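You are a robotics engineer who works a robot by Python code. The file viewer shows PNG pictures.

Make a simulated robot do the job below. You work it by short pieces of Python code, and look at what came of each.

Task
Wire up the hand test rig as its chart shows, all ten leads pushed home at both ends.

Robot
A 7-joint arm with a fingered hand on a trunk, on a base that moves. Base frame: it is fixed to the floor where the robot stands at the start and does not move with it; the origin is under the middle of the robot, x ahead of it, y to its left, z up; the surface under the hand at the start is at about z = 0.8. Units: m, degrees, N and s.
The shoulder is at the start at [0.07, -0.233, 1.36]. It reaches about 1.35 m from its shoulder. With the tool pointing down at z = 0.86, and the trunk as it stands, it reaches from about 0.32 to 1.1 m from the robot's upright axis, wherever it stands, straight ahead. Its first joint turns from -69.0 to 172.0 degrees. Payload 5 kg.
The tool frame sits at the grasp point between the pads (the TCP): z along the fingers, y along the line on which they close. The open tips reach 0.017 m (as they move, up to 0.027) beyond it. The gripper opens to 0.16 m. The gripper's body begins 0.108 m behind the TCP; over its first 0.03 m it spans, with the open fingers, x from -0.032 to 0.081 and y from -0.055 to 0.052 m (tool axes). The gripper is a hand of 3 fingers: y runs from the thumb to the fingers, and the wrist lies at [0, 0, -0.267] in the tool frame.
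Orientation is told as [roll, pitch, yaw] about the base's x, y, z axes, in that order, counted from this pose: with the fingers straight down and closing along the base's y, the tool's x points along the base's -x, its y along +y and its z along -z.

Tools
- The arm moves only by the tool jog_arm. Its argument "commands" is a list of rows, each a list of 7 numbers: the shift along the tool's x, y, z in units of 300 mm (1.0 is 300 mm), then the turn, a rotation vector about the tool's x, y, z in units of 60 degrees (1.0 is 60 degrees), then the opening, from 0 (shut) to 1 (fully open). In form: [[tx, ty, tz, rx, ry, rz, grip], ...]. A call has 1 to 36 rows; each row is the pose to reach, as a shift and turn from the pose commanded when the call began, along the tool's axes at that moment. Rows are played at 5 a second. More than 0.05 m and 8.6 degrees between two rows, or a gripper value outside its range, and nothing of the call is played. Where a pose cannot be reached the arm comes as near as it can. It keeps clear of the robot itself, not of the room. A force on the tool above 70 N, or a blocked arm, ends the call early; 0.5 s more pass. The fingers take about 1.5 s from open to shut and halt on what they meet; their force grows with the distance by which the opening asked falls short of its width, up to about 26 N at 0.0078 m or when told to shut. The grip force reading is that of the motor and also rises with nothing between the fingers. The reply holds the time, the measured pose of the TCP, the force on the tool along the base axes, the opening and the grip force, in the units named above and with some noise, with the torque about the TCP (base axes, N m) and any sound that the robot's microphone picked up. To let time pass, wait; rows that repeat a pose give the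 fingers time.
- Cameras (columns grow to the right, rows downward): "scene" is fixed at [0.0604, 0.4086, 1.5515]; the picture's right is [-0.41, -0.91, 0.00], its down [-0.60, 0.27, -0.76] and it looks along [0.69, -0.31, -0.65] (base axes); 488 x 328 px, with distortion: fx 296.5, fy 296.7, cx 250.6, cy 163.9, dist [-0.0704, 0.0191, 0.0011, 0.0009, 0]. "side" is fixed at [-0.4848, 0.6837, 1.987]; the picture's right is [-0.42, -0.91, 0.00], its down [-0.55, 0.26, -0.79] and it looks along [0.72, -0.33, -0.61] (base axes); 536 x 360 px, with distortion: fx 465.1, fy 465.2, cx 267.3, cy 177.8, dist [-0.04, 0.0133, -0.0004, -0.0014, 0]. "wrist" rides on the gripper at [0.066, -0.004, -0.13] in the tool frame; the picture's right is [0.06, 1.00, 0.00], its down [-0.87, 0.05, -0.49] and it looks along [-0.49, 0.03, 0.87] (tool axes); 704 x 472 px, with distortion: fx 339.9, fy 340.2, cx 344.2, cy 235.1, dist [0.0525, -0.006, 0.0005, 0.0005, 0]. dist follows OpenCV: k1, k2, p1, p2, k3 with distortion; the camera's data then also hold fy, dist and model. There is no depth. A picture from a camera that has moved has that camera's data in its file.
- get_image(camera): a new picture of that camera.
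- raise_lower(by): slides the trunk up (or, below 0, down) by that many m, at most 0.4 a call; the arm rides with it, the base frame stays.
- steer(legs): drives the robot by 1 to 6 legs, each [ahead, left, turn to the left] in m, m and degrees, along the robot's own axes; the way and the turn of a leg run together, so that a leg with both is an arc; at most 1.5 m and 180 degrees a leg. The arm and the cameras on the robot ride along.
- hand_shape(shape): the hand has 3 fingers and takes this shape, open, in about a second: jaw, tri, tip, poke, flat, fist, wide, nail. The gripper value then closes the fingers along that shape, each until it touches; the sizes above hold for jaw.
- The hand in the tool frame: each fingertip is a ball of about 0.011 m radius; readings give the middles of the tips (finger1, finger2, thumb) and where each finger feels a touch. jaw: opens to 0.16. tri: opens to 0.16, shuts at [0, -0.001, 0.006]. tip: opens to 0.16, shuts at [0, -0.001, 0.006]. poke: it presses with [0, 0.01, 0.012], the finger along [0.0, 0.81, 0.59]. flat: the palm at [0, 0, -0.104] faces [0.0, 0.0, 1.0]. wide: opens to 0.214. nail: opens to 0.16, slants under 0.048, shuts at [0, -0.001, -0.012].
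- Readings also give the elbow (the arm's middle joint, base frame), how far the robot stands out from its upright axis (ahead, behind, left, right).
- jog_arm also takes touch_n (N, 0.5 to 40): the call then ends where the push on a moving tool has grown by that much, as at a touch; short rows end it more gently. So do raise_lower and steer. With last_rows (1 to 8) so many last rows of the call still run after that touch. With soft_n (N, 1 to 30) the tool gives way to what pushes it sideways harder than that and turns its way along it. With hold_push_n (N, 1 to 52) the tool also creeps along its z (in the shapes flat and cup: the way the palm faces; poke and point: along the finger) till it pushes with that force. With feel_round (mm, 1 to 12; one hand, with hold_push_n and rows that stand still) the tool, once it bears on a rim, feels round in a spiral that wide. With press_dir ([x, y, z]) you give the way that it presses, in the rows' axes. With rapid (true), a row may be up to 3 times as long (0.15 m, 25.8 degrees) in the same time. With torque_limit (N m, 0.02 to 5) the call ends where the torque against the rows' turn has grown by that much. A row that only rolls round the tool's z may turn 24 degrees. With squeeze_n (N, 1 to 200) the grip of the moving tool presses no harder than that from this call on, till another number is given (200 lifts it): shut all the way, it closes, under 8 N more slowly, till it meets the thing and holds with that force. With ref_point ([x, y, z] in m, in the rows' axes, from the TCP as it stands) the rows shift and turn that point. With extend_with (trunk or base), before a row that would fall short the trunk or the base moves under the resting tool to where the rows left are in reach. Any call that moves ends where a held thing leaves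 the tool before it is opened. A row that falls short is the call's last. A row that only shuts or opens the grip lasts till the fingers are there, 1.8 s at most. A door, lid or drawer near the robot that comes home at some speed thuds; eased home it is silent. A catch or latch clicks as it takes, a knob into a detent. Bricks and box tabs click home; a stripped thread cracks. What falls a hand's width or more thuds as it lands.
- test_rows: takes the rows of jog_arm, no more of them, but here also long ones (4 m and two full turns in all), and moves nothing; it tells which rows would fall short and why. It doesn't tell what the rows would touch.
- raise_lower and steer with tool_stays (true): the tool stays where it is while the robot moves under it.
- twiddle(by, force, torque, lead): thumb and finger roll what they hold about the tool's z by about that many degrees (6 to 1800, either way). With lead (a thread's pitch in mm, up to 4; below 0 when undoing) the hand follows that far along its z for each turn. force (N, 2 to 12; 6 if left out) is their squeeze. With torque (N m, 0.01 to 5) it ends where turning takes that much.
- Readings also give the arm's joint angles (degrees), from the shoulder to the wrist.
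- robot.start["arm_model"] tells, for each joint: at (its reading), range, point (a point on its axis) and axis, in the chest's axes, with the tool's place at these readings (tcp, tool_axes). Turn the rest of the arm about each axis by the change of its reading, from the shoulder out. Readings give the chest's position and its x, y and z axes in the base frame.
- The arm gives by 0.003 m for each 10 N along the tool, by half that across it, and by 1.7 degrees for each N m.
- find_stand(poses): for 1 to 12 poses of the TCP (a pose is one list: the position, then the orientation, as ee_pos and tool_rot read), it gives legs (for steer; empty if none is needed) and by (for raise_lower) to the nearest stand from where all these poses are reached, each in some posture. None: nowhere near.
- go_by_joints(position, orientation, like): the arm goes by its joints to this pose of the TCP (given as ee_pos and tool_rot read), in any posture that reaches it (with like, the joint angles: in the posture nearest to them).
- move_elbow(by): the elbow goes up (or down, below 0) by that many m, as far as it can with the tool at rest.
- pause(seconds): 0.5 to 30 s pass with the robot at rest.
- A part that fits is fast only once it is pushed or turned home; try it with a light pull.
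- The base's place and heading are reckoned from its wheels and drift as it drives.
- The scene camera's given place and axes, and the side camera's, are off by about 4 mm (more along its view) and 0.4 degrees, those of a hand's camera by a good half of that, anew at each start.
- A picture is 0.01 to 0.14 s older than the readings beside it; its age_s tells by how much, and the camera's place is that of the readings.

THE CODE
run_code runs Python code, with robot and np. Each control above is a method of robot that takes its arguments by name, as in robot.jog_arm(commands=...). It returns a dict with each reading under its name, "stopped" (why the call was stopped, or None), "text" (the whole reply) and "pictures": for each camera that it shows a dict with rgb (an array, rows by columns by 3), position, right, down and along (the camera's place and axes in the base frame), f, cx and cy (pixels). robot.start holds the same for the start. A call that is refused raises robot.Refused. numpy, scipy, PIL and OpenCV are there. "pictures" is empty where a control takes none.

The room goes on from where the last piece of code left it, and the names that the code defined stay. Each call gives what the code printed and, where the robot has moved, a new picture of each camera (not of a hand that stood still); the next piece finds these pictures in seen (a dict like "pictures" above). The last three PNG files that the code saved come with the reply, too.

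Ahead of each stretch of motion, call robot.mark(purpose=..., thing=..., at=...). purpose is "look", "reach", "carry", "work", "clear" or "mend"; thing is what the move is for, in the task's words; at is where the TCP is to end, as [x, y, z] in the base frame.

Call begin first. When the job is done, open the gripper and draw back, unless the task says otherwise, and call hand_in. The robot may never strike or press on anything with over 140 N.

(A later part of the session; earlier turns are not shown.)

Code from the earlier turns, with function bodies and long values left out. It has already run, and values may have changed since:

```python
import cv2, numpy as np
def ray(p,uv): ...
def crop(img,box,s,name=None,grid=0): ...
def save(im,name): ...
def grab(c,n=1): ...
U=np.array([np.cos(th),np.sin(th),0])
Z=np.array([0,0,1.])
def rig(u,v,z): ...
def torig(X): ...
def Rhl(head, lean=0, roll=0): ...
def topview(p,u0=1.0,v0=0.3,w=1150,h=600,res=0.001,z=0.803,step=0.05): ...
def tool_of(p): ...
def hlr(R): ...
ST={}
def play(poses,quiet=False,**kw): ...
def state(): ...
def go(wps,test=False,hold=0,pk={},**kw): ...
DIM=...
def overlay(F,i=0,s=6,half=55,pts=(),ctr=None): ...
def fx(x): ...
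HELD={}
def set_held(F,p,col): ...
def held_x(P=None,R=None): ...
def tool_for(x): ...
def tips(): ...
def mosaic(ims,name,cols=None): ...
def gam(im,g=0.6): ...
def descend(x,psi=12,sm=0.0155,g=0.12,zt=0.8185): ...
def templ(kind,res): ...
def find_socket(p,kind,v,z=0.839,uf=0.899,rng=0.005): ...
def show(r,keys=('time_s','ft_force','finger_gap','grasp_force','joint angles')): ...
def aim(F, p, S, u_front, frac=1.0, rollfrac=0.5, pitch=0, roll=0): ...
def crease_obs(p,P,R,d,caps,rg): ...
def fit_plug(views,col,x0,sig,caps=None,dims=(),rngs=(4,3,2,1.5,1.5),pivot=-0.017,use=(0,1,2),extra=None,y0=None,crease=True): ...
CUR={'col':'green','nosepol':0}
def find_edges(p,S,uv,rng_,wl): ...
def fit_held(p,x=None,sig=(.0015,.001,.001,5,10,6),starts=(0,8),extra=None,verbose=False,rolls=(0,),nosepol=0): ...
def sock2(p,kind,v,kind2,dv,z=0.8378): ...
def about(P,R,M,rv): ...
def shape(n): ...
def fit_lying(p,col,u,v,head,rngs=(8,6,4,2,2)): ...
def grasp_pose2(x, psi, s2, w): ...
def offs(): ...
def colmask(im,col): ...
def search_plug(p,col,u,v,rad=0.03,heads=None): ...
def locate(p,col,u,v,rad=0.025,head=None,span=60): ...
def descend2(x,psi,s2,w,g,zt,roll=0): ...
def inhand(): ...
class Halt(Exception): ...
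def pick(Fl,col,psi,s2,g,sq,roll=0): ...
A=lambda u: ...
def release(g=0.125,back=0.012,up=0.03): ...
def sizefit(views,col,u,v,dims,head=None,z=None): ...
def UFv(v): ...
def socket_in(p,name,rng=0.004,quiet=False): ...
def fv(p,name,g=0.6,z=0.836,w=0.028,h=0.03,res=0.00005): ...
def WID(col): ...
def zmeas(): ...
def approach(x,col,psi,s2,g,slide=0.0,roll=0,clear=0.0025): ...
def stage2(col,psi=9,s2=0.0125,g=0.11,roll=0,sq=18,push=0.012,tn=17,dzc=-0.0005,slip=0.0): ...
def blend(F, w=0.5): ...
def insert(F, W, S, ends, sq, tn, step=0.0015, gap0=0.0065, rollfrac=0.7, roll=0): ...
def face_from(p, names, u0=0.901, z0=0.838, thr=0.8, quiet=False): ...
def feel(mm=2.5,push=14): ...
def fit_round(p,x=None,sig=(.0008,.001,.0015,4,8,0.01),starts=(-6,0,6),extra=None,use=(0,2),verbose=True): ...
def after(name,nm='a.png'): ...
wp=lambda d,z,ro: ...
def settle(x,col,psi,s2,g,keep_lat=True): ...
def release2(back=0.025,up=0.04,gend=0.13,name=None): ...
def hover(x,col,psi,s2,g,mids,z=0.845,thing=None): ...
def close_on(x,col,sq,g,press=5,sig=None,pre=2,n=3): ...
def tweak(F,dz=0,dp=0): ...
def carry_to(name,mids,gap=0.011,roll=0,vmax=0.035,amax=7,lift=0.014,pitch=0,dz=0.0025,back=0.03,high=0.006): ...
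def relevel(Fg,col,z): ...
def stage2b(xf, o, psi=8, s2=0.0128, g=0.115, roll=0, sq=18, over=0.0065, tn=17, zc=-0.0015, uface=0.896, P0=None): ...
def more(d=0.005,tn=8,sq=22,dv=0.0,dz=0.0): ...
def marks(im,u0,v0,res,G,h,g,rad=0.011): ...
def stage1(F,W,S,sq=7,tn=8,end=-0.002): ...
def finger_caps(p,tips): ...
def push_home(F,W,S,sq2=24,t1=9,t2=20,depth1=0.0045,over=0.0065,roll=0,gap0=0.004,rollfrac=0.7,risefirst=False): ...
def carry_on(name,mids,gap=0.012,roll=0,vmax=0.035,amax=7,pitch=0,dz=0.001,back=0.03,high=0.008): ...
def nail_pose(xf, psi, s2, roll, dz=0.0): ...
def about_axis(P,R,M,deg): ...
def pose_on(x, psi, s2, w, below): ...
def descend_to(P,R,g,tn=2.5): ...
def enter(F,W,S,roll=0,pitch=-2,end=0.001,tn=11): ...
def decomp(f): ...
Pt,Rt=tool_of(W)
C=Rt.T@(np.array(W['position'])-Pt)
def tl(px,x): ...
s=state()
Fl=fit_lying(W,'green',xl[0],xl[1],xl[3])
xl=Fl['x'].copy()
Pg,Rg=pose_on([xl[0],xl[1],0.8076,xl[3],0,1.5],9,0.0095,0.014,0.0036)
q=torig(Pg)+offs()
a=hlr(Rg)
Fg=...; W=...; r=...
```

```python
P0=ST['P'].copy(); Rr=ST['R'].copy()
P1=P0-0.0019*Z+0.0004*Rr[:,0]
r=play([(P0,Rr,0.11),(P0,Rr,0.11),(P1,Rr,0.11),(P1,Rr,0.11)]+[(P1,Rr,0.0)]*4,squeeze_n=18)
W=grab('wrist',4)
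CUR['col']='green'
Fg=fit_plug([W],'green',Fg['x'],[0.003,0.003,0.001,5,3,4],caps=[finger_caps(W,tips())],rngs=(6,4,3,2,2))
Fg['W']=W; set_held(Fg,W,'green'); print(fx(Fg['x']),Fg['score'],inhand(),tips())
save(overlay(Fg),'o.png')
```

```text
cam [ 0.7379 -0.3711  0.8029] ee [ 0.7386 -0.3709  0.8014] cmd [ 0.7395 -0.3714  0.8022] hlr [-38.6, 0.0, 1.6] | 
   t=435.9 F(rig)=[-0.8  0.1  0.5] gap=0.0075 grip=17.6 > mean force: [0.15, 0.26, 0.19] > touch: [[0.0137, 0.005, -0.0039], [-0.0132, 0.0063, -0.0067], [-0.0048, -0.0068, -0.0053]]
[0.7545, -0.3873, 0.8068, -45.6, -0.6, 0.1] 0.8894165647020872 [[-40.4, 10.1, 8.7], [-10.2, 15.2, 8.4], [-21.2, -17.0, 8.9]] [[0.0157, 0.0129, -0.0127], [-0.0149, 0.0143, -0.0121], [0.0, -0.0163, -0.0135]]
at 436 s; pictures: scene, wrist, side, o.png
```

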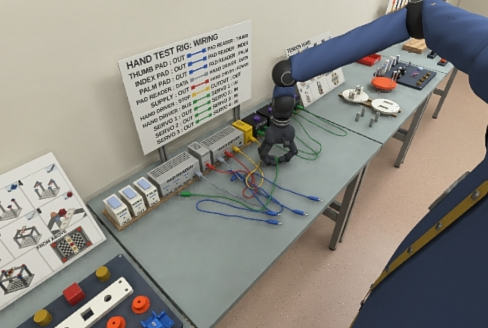

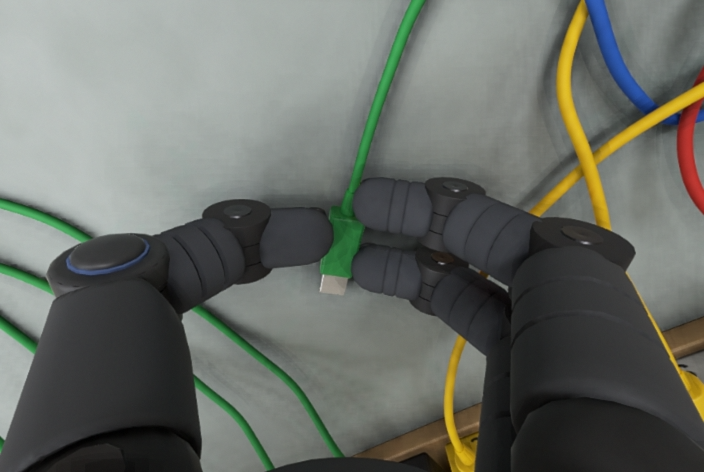

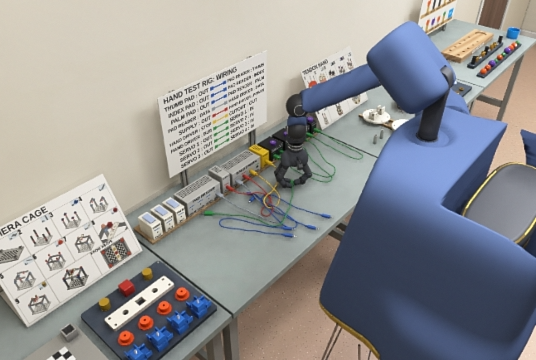

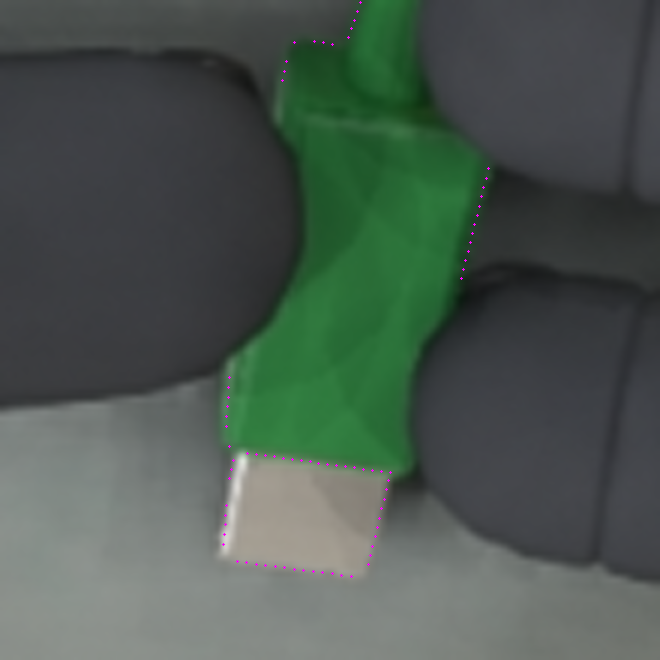

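```python
r=carry_to('bus',[[0.765,-0.355,0.848,-15,0,2,0]],gap=0.008,dz=0.0005,high=0.010,back=0.03,roll=1.5)
W=grab('wrist',5)
print('rigid',fx(held_x(*tool_of(W))))
F=fit_held(W,starts=(-4,0,4),verbose=True)
S,c=socket_in(W,'bus')
print(tips())
mosaic([overlay(F),gam(crop(Fg['W']['rgb'],(285,195,395,305),6),0.7),gam(crop(W['rgb'],(285,195,395,305),6),0.7)],'o.png',3)
```

```text
cam [ 0.8535 -0.3322  0.8398] ee [ 0.8537 -0.3329  0.8389] cmd [ 0.8538 -0.3334  0.8383] hlr [7.0, 1.0, 2.8] | 
   t=439.2 F(rig)=[ 0.1  0.4 -1.2] gap=0.0063 grip=18.1 > touch: [[0.0112, 0.0054, -0.0035], [-0.0128, 0.0061, -0.0074], [-0.0034, -0.0067, -0.0061]]
rigid [0.8766, -0.3318, 0.844, -0.1, 0.2, 1.5]
    [0.8767, -0.3318, 0.8439, 0.5, 0.5, 0.6] 0.74 99
    [0.8767, -0.3318, 0.8439, 0.5, 0.5, 0.6] 0.74 99
    [0.8767, -0.3318, 0.8439, 0.5, 0.5, 0.6] 0.74 99
fit [0.8767, -0.3318, 0.8439, 0.5, 0.5, 0.6] score 0.74 n 99 W 14.1 11.1 tip [ 0.8875 -0.3318  0.844 ]
socket bus [ 0.8963 -0.3324  0.8423] in plane [ 0.8957 -0.3325  0.843 ] match 0.98
[[0.0154, 0.0118, -0.012], [-0.0149, 0.0143, -0.0121], [0.0, -0.0163, -0.0135]]
at 439 s; pictures: scene, wrist, side, o.png
```

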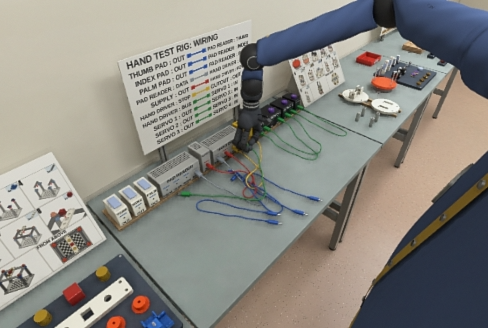

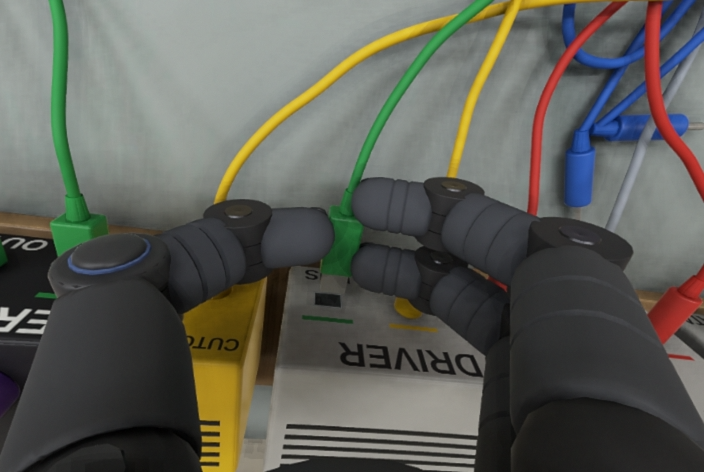

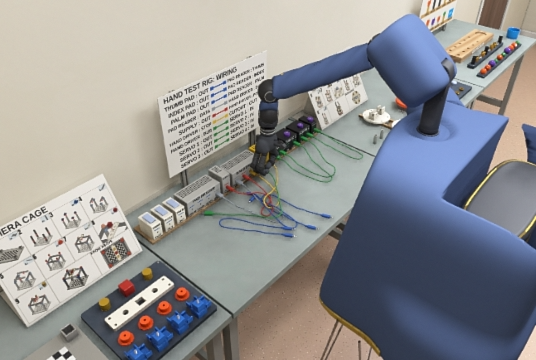

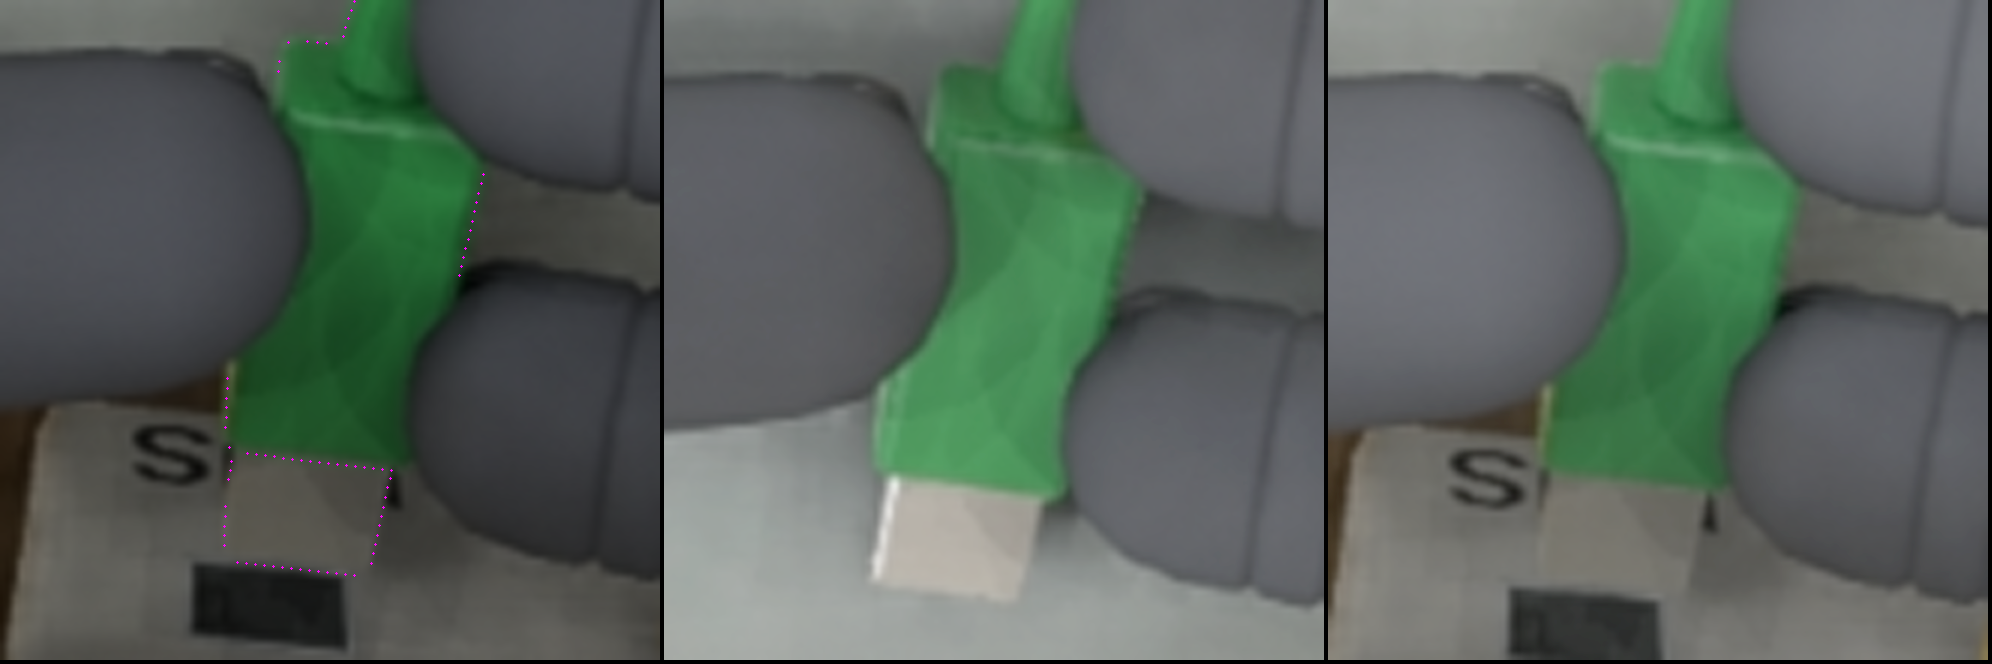

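```python
def mouth(F,W,S,roll=0,pitch=-1,d0=-0.003,d1=0.0036,tn=3,step=0.0006):
    col=HELD['col']; nL=DIM[col]['nL']
    Ft=tweak(F,nL*np.sin(np.radians(pitch)),-pitch); set_held(F,W,col)
    Pe,Re=aim(Ft,W,S,S[0],rollfrac=1.0,roll=roll); ST['home']=(Pe,Re)
    print('tool',hlr(Re),torig(Pe))
    robot.mark(purpose='work',thing='push the %s plug into its socket'%col,at=[float(a) for a in Pe])
    u0=F['x'][0]-S[0]
    us=[u for u in (-nL+d0-0.004,-nL+d0-0.002) if u>u0]+list(np.arange(-nL+d0,-nL+d1+1e-6,step))
    r=play([(Pe+u*U,Re,0.0) for u in us],touch_n=tn)
    print('nose in by %.1f mm (commanded)'%(((ST['P']-Pe)@U+nL)*1e3))
    return r
r=mouth(F,W,S,roll=1.0,pitch=-1)
Wx=after('bus'); print(tips())
```

```text
tool [ 6.51 -0.69  3.42] [ 0.87329112 -0.33371146  0.83760069]
cam [ 0.8652 -0.3343  0.838 ] ee [ 0.8659 -0.3337  0.8369] cmd [ 0.8661 -0.3337  0.8376] hlr [6.6, -0.5, 3.5] | 
   t=442.2 F(rig)=[-2.4 -0.4 -1.1] gap=0.0063 grip=18.2 > touch: [[0.0112, 0.005, -0.0024], [-0.0132, 0.0071, -0.007], [-0.0042, -0.0069, -0.0056]]
nose in by 3.6 mm (commanded)
[[0.0154, 0.0118, -0.012], [-0.0149, 0.0143, -0.0121], [0.0, -0.0163, -0.0135]]
at 442 s; pictures: scene, wrist, side, a.png
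```

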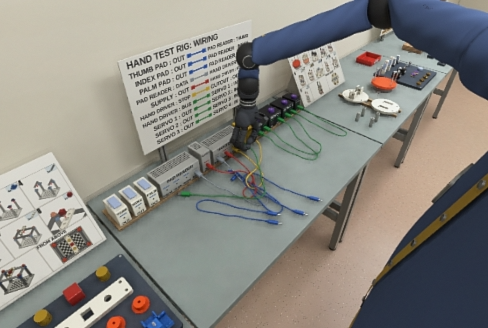

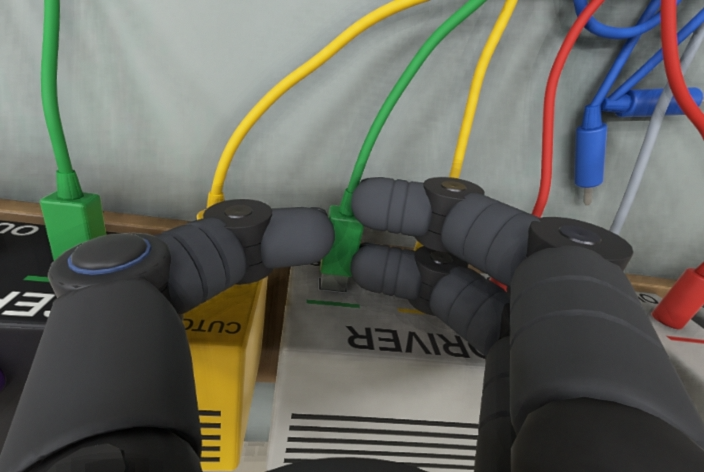

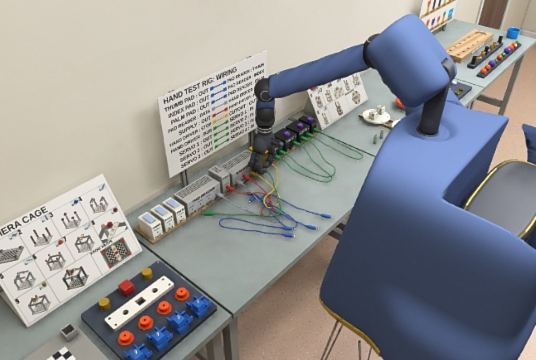

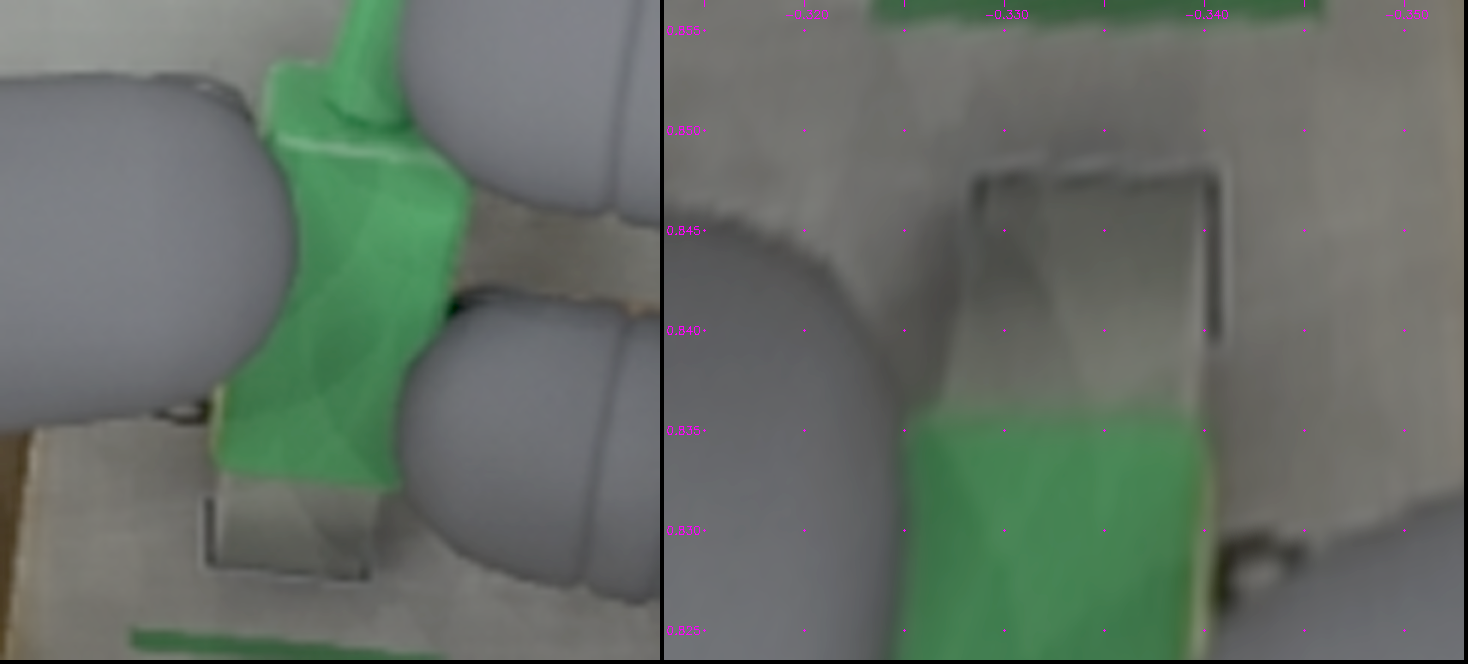

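```python
Pe,Re=ST['home']
u0=(ST['P']-Pe)@U
r=play([(Pe+u*U,Re,0.0) for u in np.arange(u0+0.0006,-0.0015,0.0006)],touch_n=5)
print((ST['P']-Pe)@U)
Wx=after('bus'); print(tips())
```

```text
cam [ 0.8698 -0.3324  0.8378] ee [ 0.8704 -0.3329  0.839 ] cmd [ 0.8715 -0.3337  0.8376] hlr [6.5, -0.4, 3.6] | 
   t=444.3 F(rig)=[-4.7 -0.  -0.5] gap=0.0058 grip=18.0 > touch: [[0.0115, 0.0046, -0.0021], [-0.0122, 0.0067, -0.0055], [-0.0042, -0.0078, -0.007]]
-0.001818174155899893
[[0.0154, 0.0118, -0.012], [-0.0149, 0.0143, -0.0121], [-0.0003, -0.0158, -0.0127]]
at 444 s; pictures: scene, wrist, side, a.png
```

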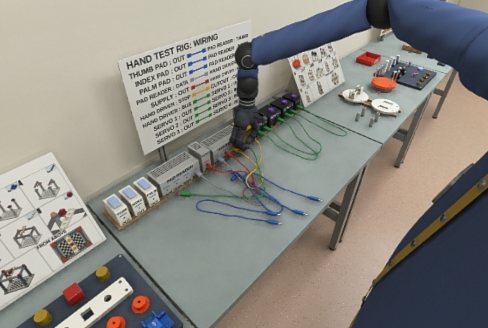

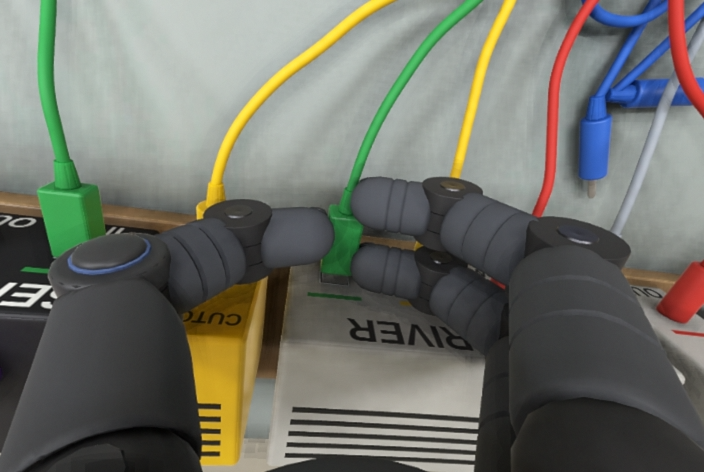

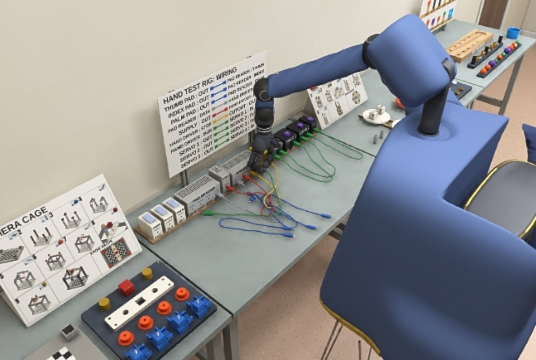

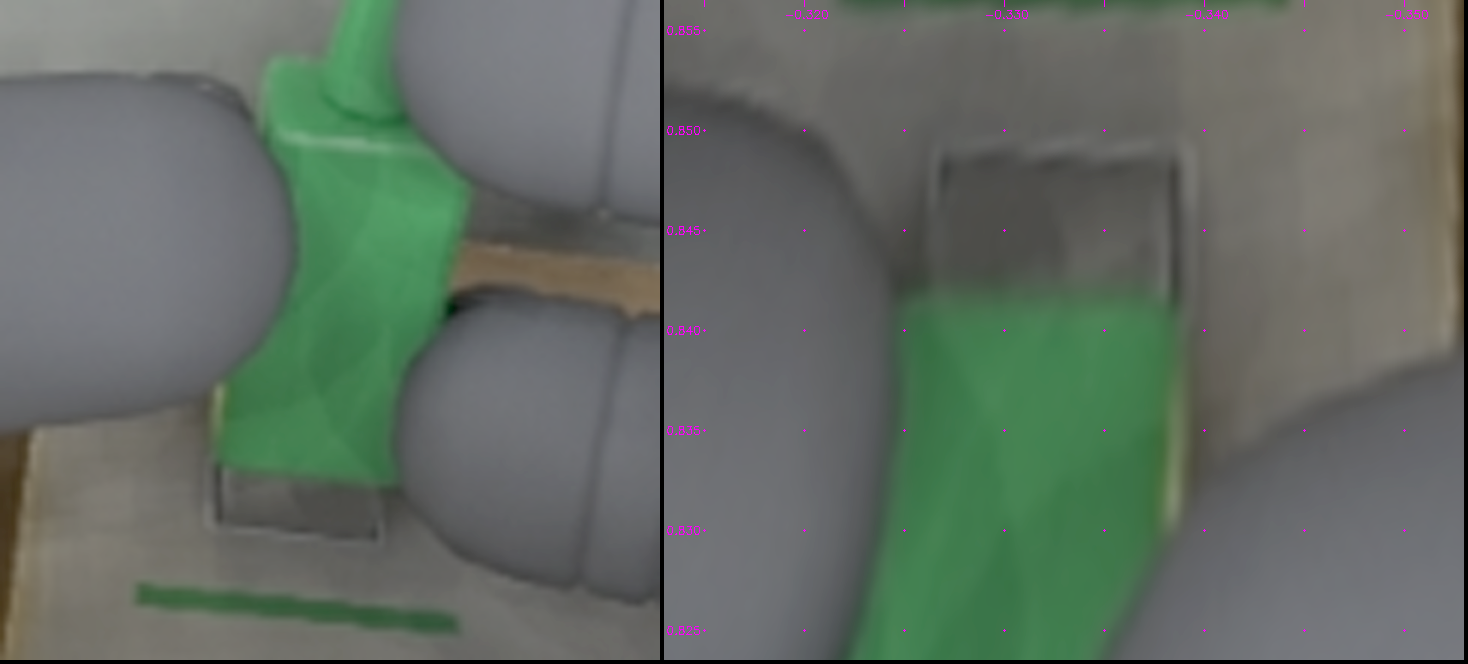

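```python
r=more(0.009,14,18)
print(ST['snap'],(ST['P']-Pe)@U)
Wx=after('bus'); print(tips())
```

```text
cam [ 0.8751 -0.3343  0.8379] ee [ 0.8775 -0.3339  0.8385] cmd [ 0.8805 -0.3337  0.8376] hlr [6.5, -0.4, 3.4] | 
   t=446.2 F(rig)=[-9.8 -0.5  0.9] gap=0.0056 grip=18.3 > touch: [[0.0128, 0.006, -0.0028], [-0.0137, 0.0082, -0.0072], [-0.0041, -0.008, -0.0051]] > heard: snap
True 0.007181825844100126
[[0.0149, 0.0118, -0.0111], [-0.0149, 0.0143, -0.0121], [-0.0003, -0.0158, -0.0127]]
at 446 s; pictures: scene, wrist, side, a.png
```

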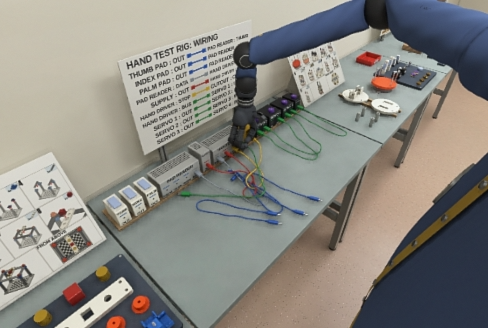

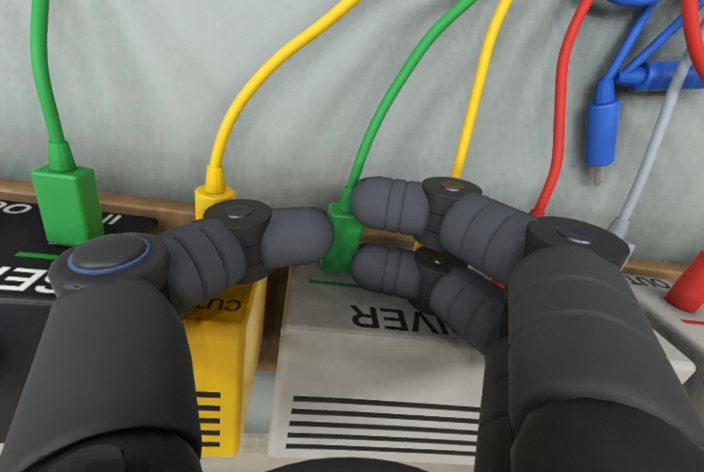

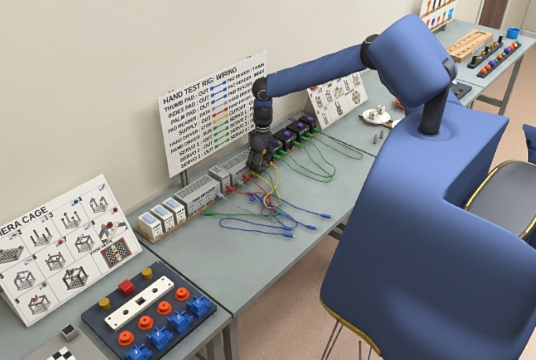

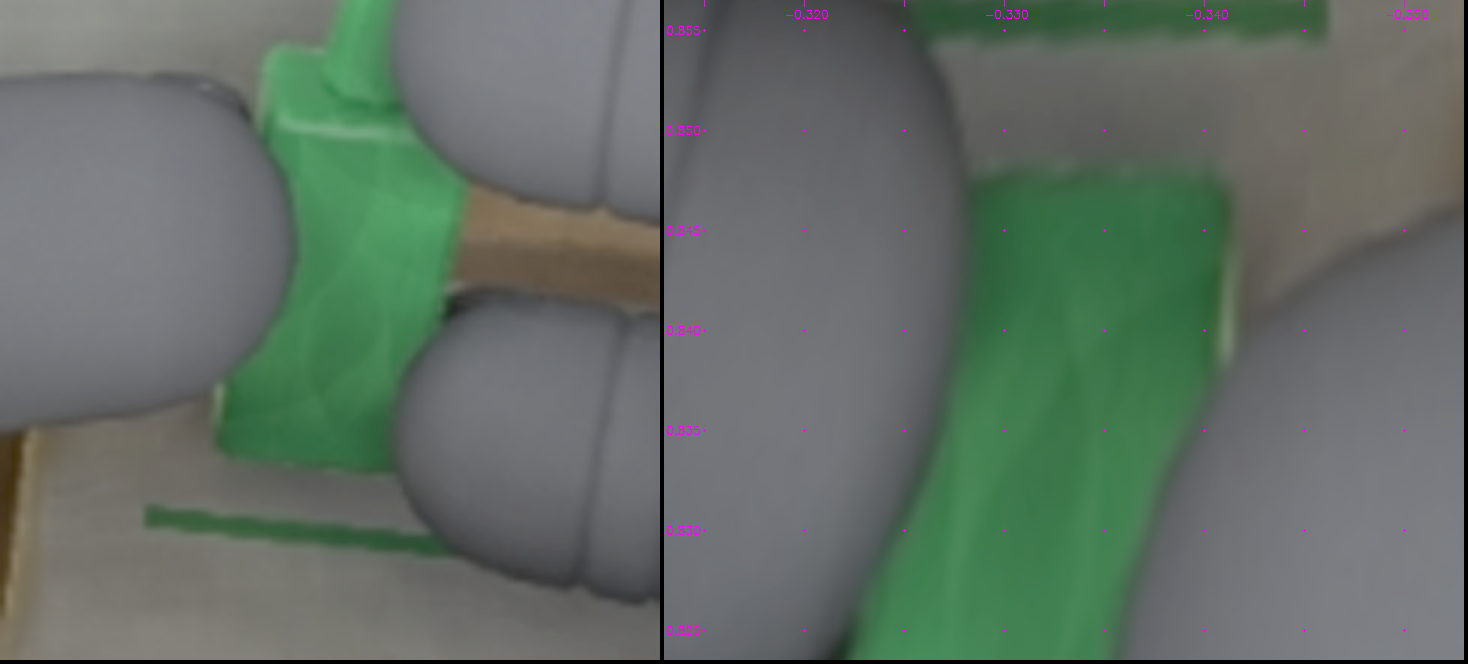

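```python
Sc=grab('scene',6)
save(gam(topview(Sc,0.95,0.15,1100,1000,0.0005,0.807,0.05),0.8),'t.png')
print(search_plug(Sc,'green',0.86,-0.0,0.04))
```

```text
(0.9891302585601807, np.float64(0.8738095015093464), np.float64(-0.015935370963069764), np.int64(30))
at 446 s; pictures: t.png
```

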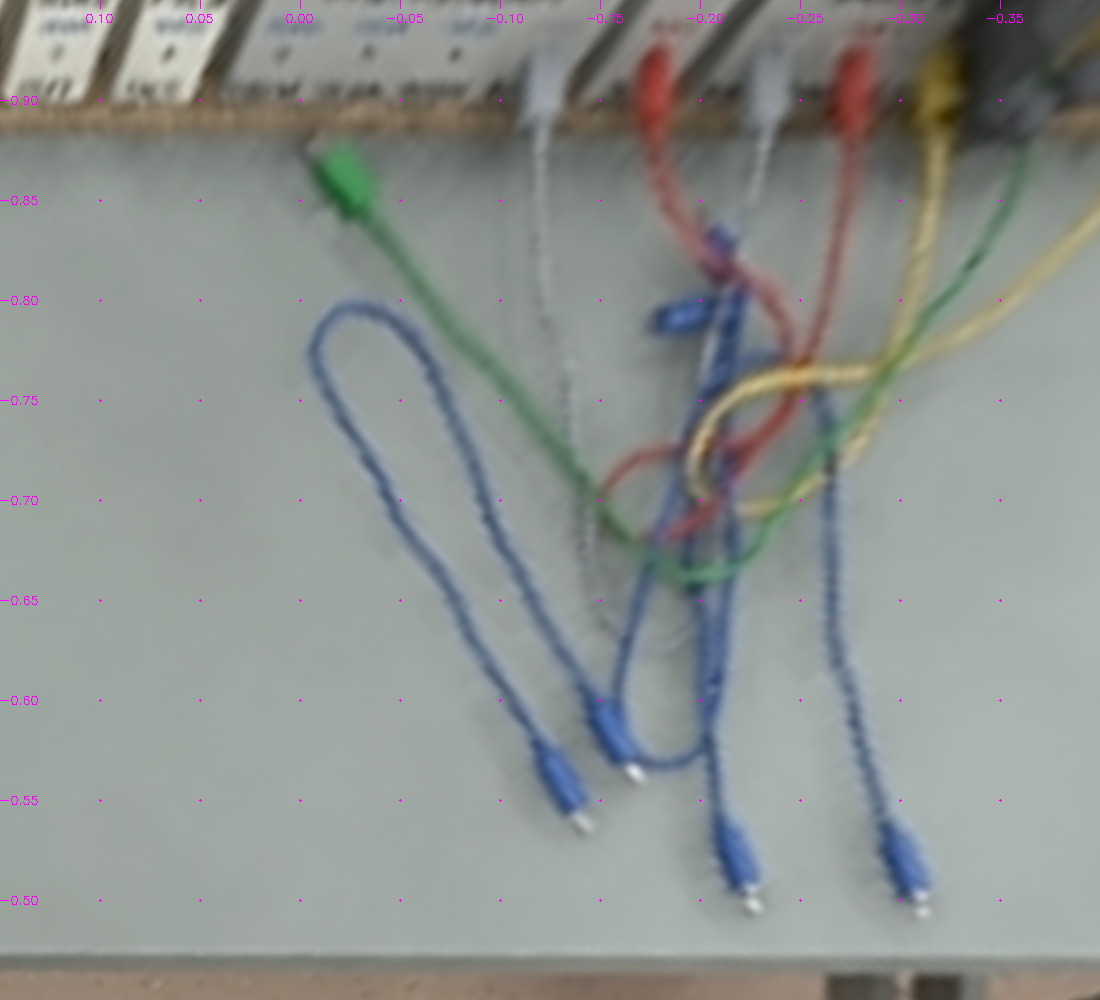

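```python
release2(name='bus',gend=0.13)
robot.mark(purpose='reach',thing='green lead, second plug',at=[float(a) for a in rig(0.855,-0.024,0.803)])
r=go([[0.835,-0.25,0.888,8,1,1,0.15],[0.84,-0.07,0.885,14,2,-3,0.16],[0.852,-0.024,0.852,16,2,-4,0.16]],pk=dict(vmax=0.04))
W=grab('wrist',4)
Fl=locate(W,'green',0.875,-0.014,0.015,33,30)
print(tips())
save(W['rgb'],'w.png')
im=topview(W,0.92,0.06,800,600,0.00025,0.807,0.02)
save(gam(im,0.7),'t.png')
```

```text
cam [ 0.8526 -0.3339  0.8775] ee [ 0.8521 -0.3341  0.8778] cmd [ 0.8525 -0.3337  0.8776] hlr [6.5, -0.3, 3.4] | 
   t=448.1 F(rig)=[-0.5 -0.8 -0.1] gap=0.0208 grip=0.1 
cam [ 0.8509 -0.0248  0.8527] ee [ 0.8522 -0.0241  0.8523] cmd [ 0.852 -0.024  0.852] hlr [15.8, 2.1, -3.9] | 
   t=450.7 F(rig)=[ 0.3 -0.  -0.2] gap=0.0239 grip=0.1 
search [ 1.33e+00  8.76e-01 -1.20e-02  3.80e+01]
lying [0.8754, -0.0129, 0.8071, 39.2, 0.9, -0.9] score 0.86 n 141
[[0.0152, 0.0231, -0.0112], [-0.0153, 0.0233, -0.0111], [0.0004, -0.0241, -0.0126]]
at 451 s; pictures: scene, wrist, side, w.png, t.png
```

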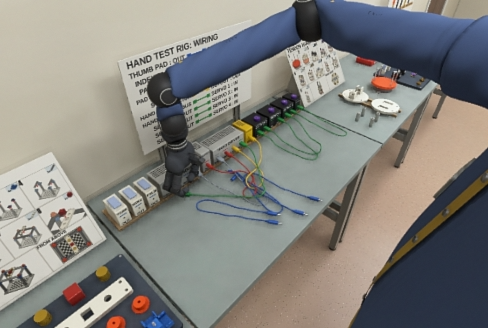

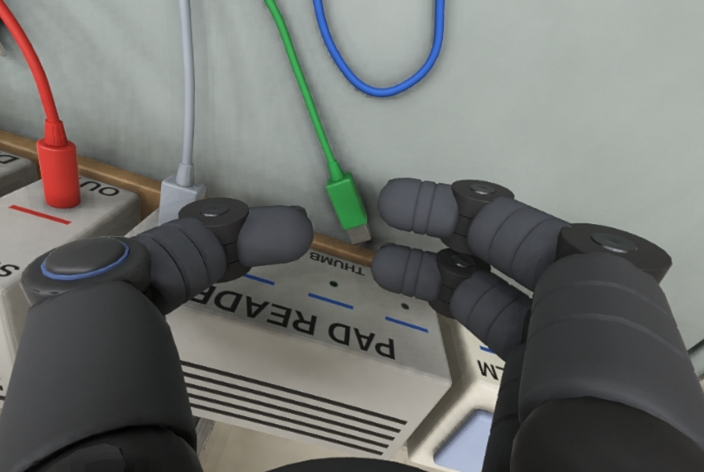

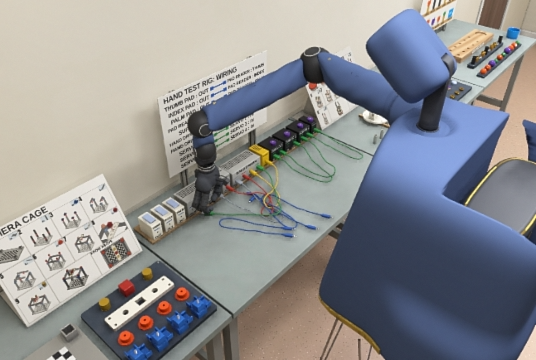

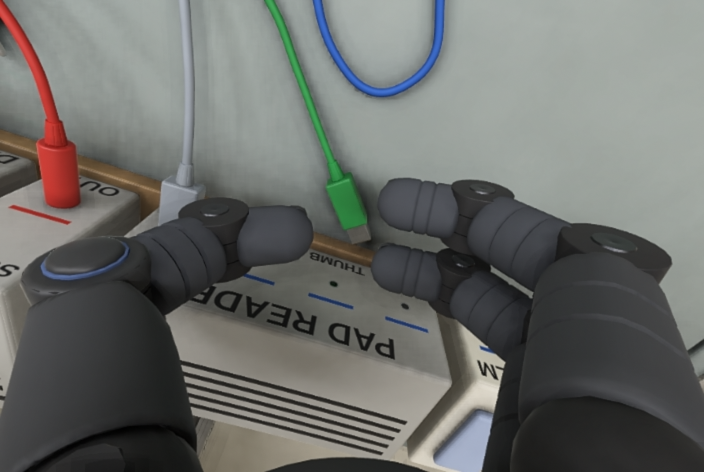

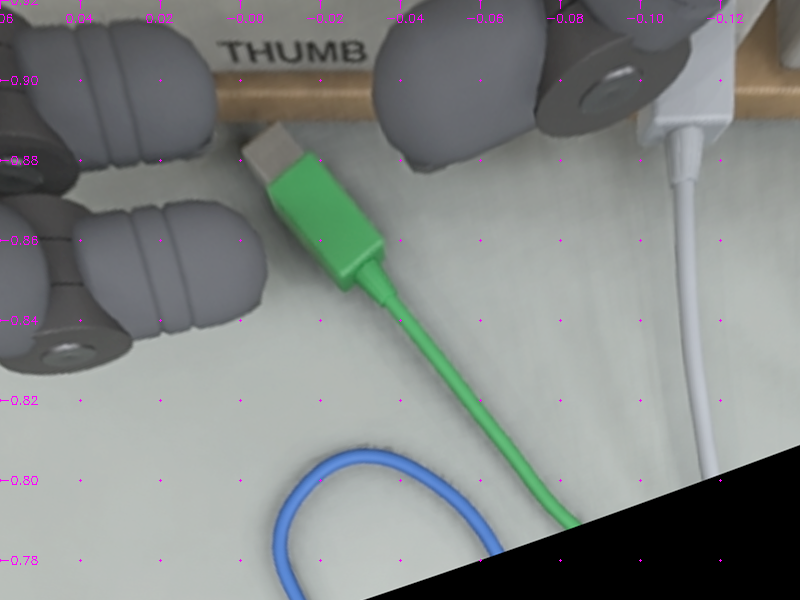

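```python
Pt,Rt=tool_of(W); C=Rt.T@(np.array(W['position'])-Pt)
for hw in (0.012,0.013,0.014,0.015):
    c=tl((88,266),hw); rc=np.linalg.norm(tl((22,288),hw)-tl((151,250),hw))/2
    a=tl((615,245),0.015+hw-0.002); ra=np.linalg.norm(tl((558,235),0.015+hw-0.002)-tl((672,265),0.015+hw-0.002))/2
    k=tl((213,210),hw-0.0005)
    print(hw,np.round(c*1e3,1),round(rc*1e3,1),np.round(a*1e3,1),round(ra*1e3,1),np.round(k*1e3,1))
```

```text
0.012 [ 12.  -65.2 -57.4] 13.0 [ 25.   66.4 -55.1] 11.2 [ 11.5 -46.8 -20.9]
0.013 [ 13.  -64.1 -58.8] 12.8 [ 26.   64.7 -56.9] 10.9 [ 12.5 -46.  -22.9]
0.014 [ 14.  -63.  -60.1] 12.6 [ 27.   63.  -58.8] 10.6 [ 13.5 -45.2 -24.9]
0.015 [ 15.  -61.8 -61.5] 12.3 [ 28.   61.2 -60.6] 10.4 [ 14.5 -44.4 -26.9]
at 451 s; pictures: none, as the robot has not moved
```

```python
def handpts(g):
    # surface samples in the tool frame (nail shape)
    y=g*0.08+0.0108; pts=[]; lab=[]
    sph=np.array([[np.cos(a)*np.cos(b),np.sin(a)*np.cos(b),np.sin(b)] for a in np.linspace(0,2*np.pi,16,endpoint=False) for b in np.linspace(-1.4,1.4,9)])
    for nm,x,s in (('F1',0.015,1),('F2',-0.015,1),('T',0,-1)):
        t=np.array([x,s*y,-0.012]); k=np.array([x,s*(y+0.022),-0.022]); m=np.array([x,s*(0.064+(y-0.0236)*0.6),-0.058])
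        rk,rm,hk,hm,rl=(0.0113,0.013,0.0125,0.013,0.012) if nm=='T' else (0.0098,0.011,0.0105,0.011,0.0105)
        for f in np.linspace(0,1,5): pts.append(t+(k-t)*f+sph*(0.011-0.001*f)); lab+= [nm+'d']*len(sph)
        for f in np.linspace(0.15,0.9,7): pts.append(k+(m-k)*f+sph*rl); lab+= [nm+'m']*len(sph)
        for c,rr,hh,n2 in ((k,rk,hk,'k'),(m,rm,hm,'j')):
            P=np.array([[xx,rr*np.cos(a),rr*np.sin(a)] for xx in (-hh,0,hh) for a in np.linspace(0,2*np.pi,24)])+c; pts.append(P); lab+=[nm+n2]*len(P)
    return np.vstack(pts),np.array(lab)
def boxd(X,lo,hi):
    d=np.maximum(np.array(lo)-X,X-np.array(hi)); return np.linalg.norm(np.maximum(d,0),axis=1)+np.minimum(d.max(1),0)
def clear(q,h,le,ro,g,obs):
    P,lab=handpts(g); X=torig(rig(*q)+P@Rhl(h,le,ro).T); out={}
    for n,(lo,hi) in obs.items():
        d=boxd(X,lo,hi); i=d.argmin(); out[n]=(round(d[i]*1e3,1),str(lab[i]))
    return out
OBS={'face':([0.8955,-1,0.8],[1,0.22,0.876]),'ledge':([0.888,-1,0.7],[1,0.22,0.812]),'grey':([0.868,-0.1075,0.837],[0.9,-0.0905,0.847]),'table':([0,-1,0],[1,1,0.8008])}
xl=Fl['x']; f=np.array([np.cos(np.radians(xl[3])),np.sin(np.radians(xl[3]))]); piv=xl[:2]-0.015*f
for h in (15,20,25,30,35,46):
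  for le,ro in ((0,0),(0,-4),(6,-4),(10,-6)):
    t=np.array([np.cos(np.radians(h)),np.sin(np.radians(h))]); q=list(piv-0.0075*t)+[0.8022]
    print(h,le,ro,np.round(q,4),clear(q,h,le,ro,0.15,OBS))
```

```text
15 0 0 [ 0.8565 -0.0243  0.8022] {'face': (np.float64(6.7), 'Tj'), 'ledge': (np.float64(6.8), 'Tk'), 'grey': (np.float64(-0.2), 'Tm'), 'table': (np.float64(2.6), 'F1d')}
15 0 -4 [ 0.8565 -0.0243  0.8022] {'face': (np.float64(7.7), 'Tj'), 'ledge': (np.float64(8.6), 'Tk'), 'grey': (np.float64(3.1), 'Tm'), 'table': (np.float64(0.8), 'F1d')}
15 6 -4 [ 0.8565 -0.0243  0.8022] {'face': (np.float64(13.8), 'Tj'), 'ledge': (np.float64(10.6), 'Tk'), 'grey': (np.float64(2.1), 'Tm'), 'table': (np.float64(-0.8), 'F1d')}
15 10 -6 [ 0.8565 -0.0243  0.8022] {'face': (np.float64(17.1), 'Tk'), 'ledge': (np.float64(13.1), 'Tk'), 'grey': (np.float64(4.9), 'Tm'), 'table': (np.float64(-2.8), 'F1d')}
20 0 0 [ 0.8567 -0.025   0.8022] {'face': (np.float64(0.4), 'Tj'), 'ledge': (np.float64(3.3), 'Tk'), 'grey': (np.float64(0.6), 'Tm'), 'table': (np.float64(2.6), 'F1d')}
20 0 -4 [ 0.8567 -0.025   0.8022] {'face': (np.float64(1.9), 'Tj'), 'ledge': (np.float64(5.9), 'Tk'), 'grey': (np.float64(3.8), 'Tm'), 'table': (np.float64(0.8), 'F1d')}
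20 6 -4 [ 0.8567 -0.025   0.8022] {'face': (np.float64(7.9), 'Tj'), 'ledge': (np.float64(7.8), 'Tk'), 'grey': (np.float64(2.0), 'Tm'), 'table': (np.float64(-0.8), 'F1d')}
20 10 -6 [ 0.8567 -0.025   0.8022] {'face': (np.float64(12.8), 'Tj'), 'ledge': (np.float64(10.4), 'Tk'), 'grey': (np.float64(3.4), 'Tm'), 'table': (np.float64(-2.8), 'F1d')}
25 0 0 [ 0.857  -0.0256  0.8022] {'face': (np.float64(-5.5), 'Tj'), 'ledge': (np.float64(1.0), 'Tk'), 'grey': (np.float64(1.0), 'Tj'), 'table': (np.float64(2.6), 'F1d')}
25 0 -4 [ 0.857  -0.0256  0.8022] {'face': (np.float64(-3.8), 'Tj'), 'ledge': (np.float64(4.2), 'Tk'), 'grey': (np.float64(4.9), 'Tm'), 'table': (np.float64(0.8), 'F1d')}
25 6 -4 [ 0.857  -0.0256  0.8022] {'face': (np.float64(2.1), 'Tj'), 'ledge': (np.float64(5.7), 'Tk'), 'grey': (np.float64(2.8), 'Tm'), 'table': (np.float64(-0.8), 'F1d')}
25 10 -6 [ 0.857  -0.0256  0.8022] {'face': (np.float64(7.1), 'Tj'), 'ledge': (np.float64(8.4), 'Tk'), 'grey': (np.float64(3.3), 'Tm'), 'table': (np.float64(-2.8), 'F1d')}
30 0 0 [ 0.8573 -0.0261  0.8022] {'face': (np.float64(-11.2), 'Tj'), 'ledge': (np.float64(0.9), 'Tk'), 'grey': (np.float64(1.0), 'Tj'), 'table': (np.float64(2.6), 'F1d')}
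30 0 -4 [ 0.8573 -0.0261  0.8022] {'face': (np.float64(-9.2), 'Tj'), 'ledge': (np.float64(4.1), 'Tk'), 'grey': (np.float64(5.9), 'Tj'), 'table': (np.float64(0.8), 'F1d')}
30 6 -4 [ 0.8573 -0.0261  0.8022] {'face': (np.float64(-3.5), 'Tj'), 'ledge': (np.float64(5.3), 'Tk'), 'grey': (np.float64(3.8), 'Tj'), 'table': (np.float64(-0.8), 'F1d')}
30 10 -6 [ 0.8573 -0.0261  0.8022] {'face': (np.float64(1.5), 'Tj'), 'ledge': (np.float64(7.6), 'Tk'), 'grey': (np.float64(4.2), 'Tm'), 'table': (np.float64(-2.8), 'F1d')}
35 0 0 [ 0.8576 -0.0267  0.8022] {'face': (np.float64(-16.6), 'Tj'), 'ledge': (np.float64(0.9), 'Tk'), 'grey': (np.float64(1.2), 'Tj'), 'table': (np.float64(2.6), 'F1d')}
35 0 -4 [ 0.8576 -0.0267  0.8022] {'face': (np.float64(-13.8), 'Tj'), 'ledge': (np.float64(4.1), 'Tk'), 'grey': (np.float64(6.6), 'Tj'), 'table': (np.float64(0.8), 'F1d')}
35 6 -4 [ 0.8576 -0.0267  0.8022] {'face': (np.float64(-8.9), 'Tj'), 'ledge': (np.float64(5.3), 'Tk'), 'grey': (np.float64(4.0), 'Tj'), 'table': (np.float64(-0.8), 'F1d')}
35 10 -6 [ 0.8576 -0.0267  0.8022] {'face': (np.float64(-3.9), 'Tj'), 'ledge': (np.float64(7.5), 'Tk'), 'grey': (np.float64(4.6), 'Tj'), 'table': (np.float64(-2.8), 'F1d')}
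46 0 0 [ 0.8585 -0.0278  0.8022] {'face': (np.float64(-24.0), 'Tj'), 'ledge': (np.float64(-0.4), 'Td'), 'grey': (np.float64(4.8), 'Tj'), 'table': (np.float64(2.6), 'F1d')}
46 0 -4 [ 0.8585 -0.0278  0.8022] {'face': (np.float64(-20.7), 'Tj'), 'ledge': (np.float64(0.8), 'Td'), 'grey': (np.float64(9.8), 'Tj'), 'table': (np.float64(0.8), 'F1d')}
46 6 -4 [ 0.8585 -0.0278  0.8022] {'face': (np.float64(-17.9), 'Tj'), 'ledge': (np.float64(1.5), 'Td'), 'grey': (np.float64(6.2), 'Tj'), 'table': (np.float64(-0.8), 'F1d')}
46 10 -6 [ 0.8585 -0.0278  0.8022] {'face': (np.float64(-13.9), 'Tj'), 'ledge': (np.float64(3.2), 'Td'), 'grey': (np.float64(5.8), 'Tj'), 'table': (np.float64(-2.8), 'F1d')}
at 451 s; pictures: none, as the robot has not moved
```

```python
h=18; t=np.array([np.cos(np.radians(h)),np.sin(np.radians(h))]); l=np.array([-t[1],t[0]])
q=list(piv-0.0095*t-0.0005*l)+[0.8030]
print(q,clear(q,h,1,-3.5,0.16,OBS))
Pg,Rg=rig(*q),Rhl(h,1,-3.5)
r=descend_to(Pg,Rg,0.16,tn=3)
if not r['stopped'] or zmeas()<0.8038:
    r=play([(ST['P'],ST['R'],0.08)]+[(ST['P'],ST['R'],0.0)]*4,squeeze_n=18)
    W=grab('wrist',4)
    Fg=locate(W,'green',0.875,-0.018,0.012,12,20)
    Fg=fit_plug([W],'green',Fg['x'],[0.003,0.003,0.001,5,3,4],caps=[finger_caps(W,tips())],rngs=(4,3,2,2))
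    Fg['W']=W; set_held(Fg,W,'green'); print(fx(Fg['x']),Fg['score'],inhand(),tips())
    save(overlay(Fg),'o.png')
```

```text
[np.float64(0.8548753388646535), np.float64(-0.02580949283701469), 0.803] {'face': (np.float64(6.6), 'Tj'), 'ledge': (np.float64(8.5), 'Tk'), 'grey': (np.float64(1.6), 'Tm'), 'table': (np.float64(1.5), 'F1d')}
cam [ 0.8549 -0.0257  0.8035] ee [ 0.8561 -0.024   0.8025] cmd [ 0.8558 -0.025   0.8024] hlr [18.0, 1.2, -3.6] | 
   t=453.0 F(rig)=[0.4 1.1 1.8] gap=0.0241 grip=0.1 > touch: [-, -, [0.0032, -0.0703, -0.0345]]
cam [ 0.8551 -0.0249  0.8067] ee [ 0.8564 -0.0256  0.806 ] cmd [ 0.8558 -0.025   0.8024] hlr [18.0, 1.3, -3.5] | 
   t=454.9 F(rig)=[-0.5 -2.3  5.1] gap=0.0055 grip=17.9 > mean force: [0.06, -0.1, 2.1] > touch: [-, [-0.0109, 0.0087, -0.0036], [-0.006, -0.0058, -0.0044]]
search [ 0.7    0.883 -0.016 12.   ]
lying [0.8839, -0.015, 0.8065, 14.7, -0.9, 0.4] score 0.32 n 83
[0.8838, -0.0147, 0.8064, 15.3, -1.6, 7.2] 0.4781860071615454 [[-46.1, 4.1, 13.5], [-16.2, 16.8, 9.5], [-30.0, -13.7, 16.5]] [[0.0148, 0.0044, -0.0156], [-0.0155, 0.0163, -0.0124], [-0.0005, -0.0143, -0.0144]]
at 455 s; pictures: scene, wrist, side, o.png
```

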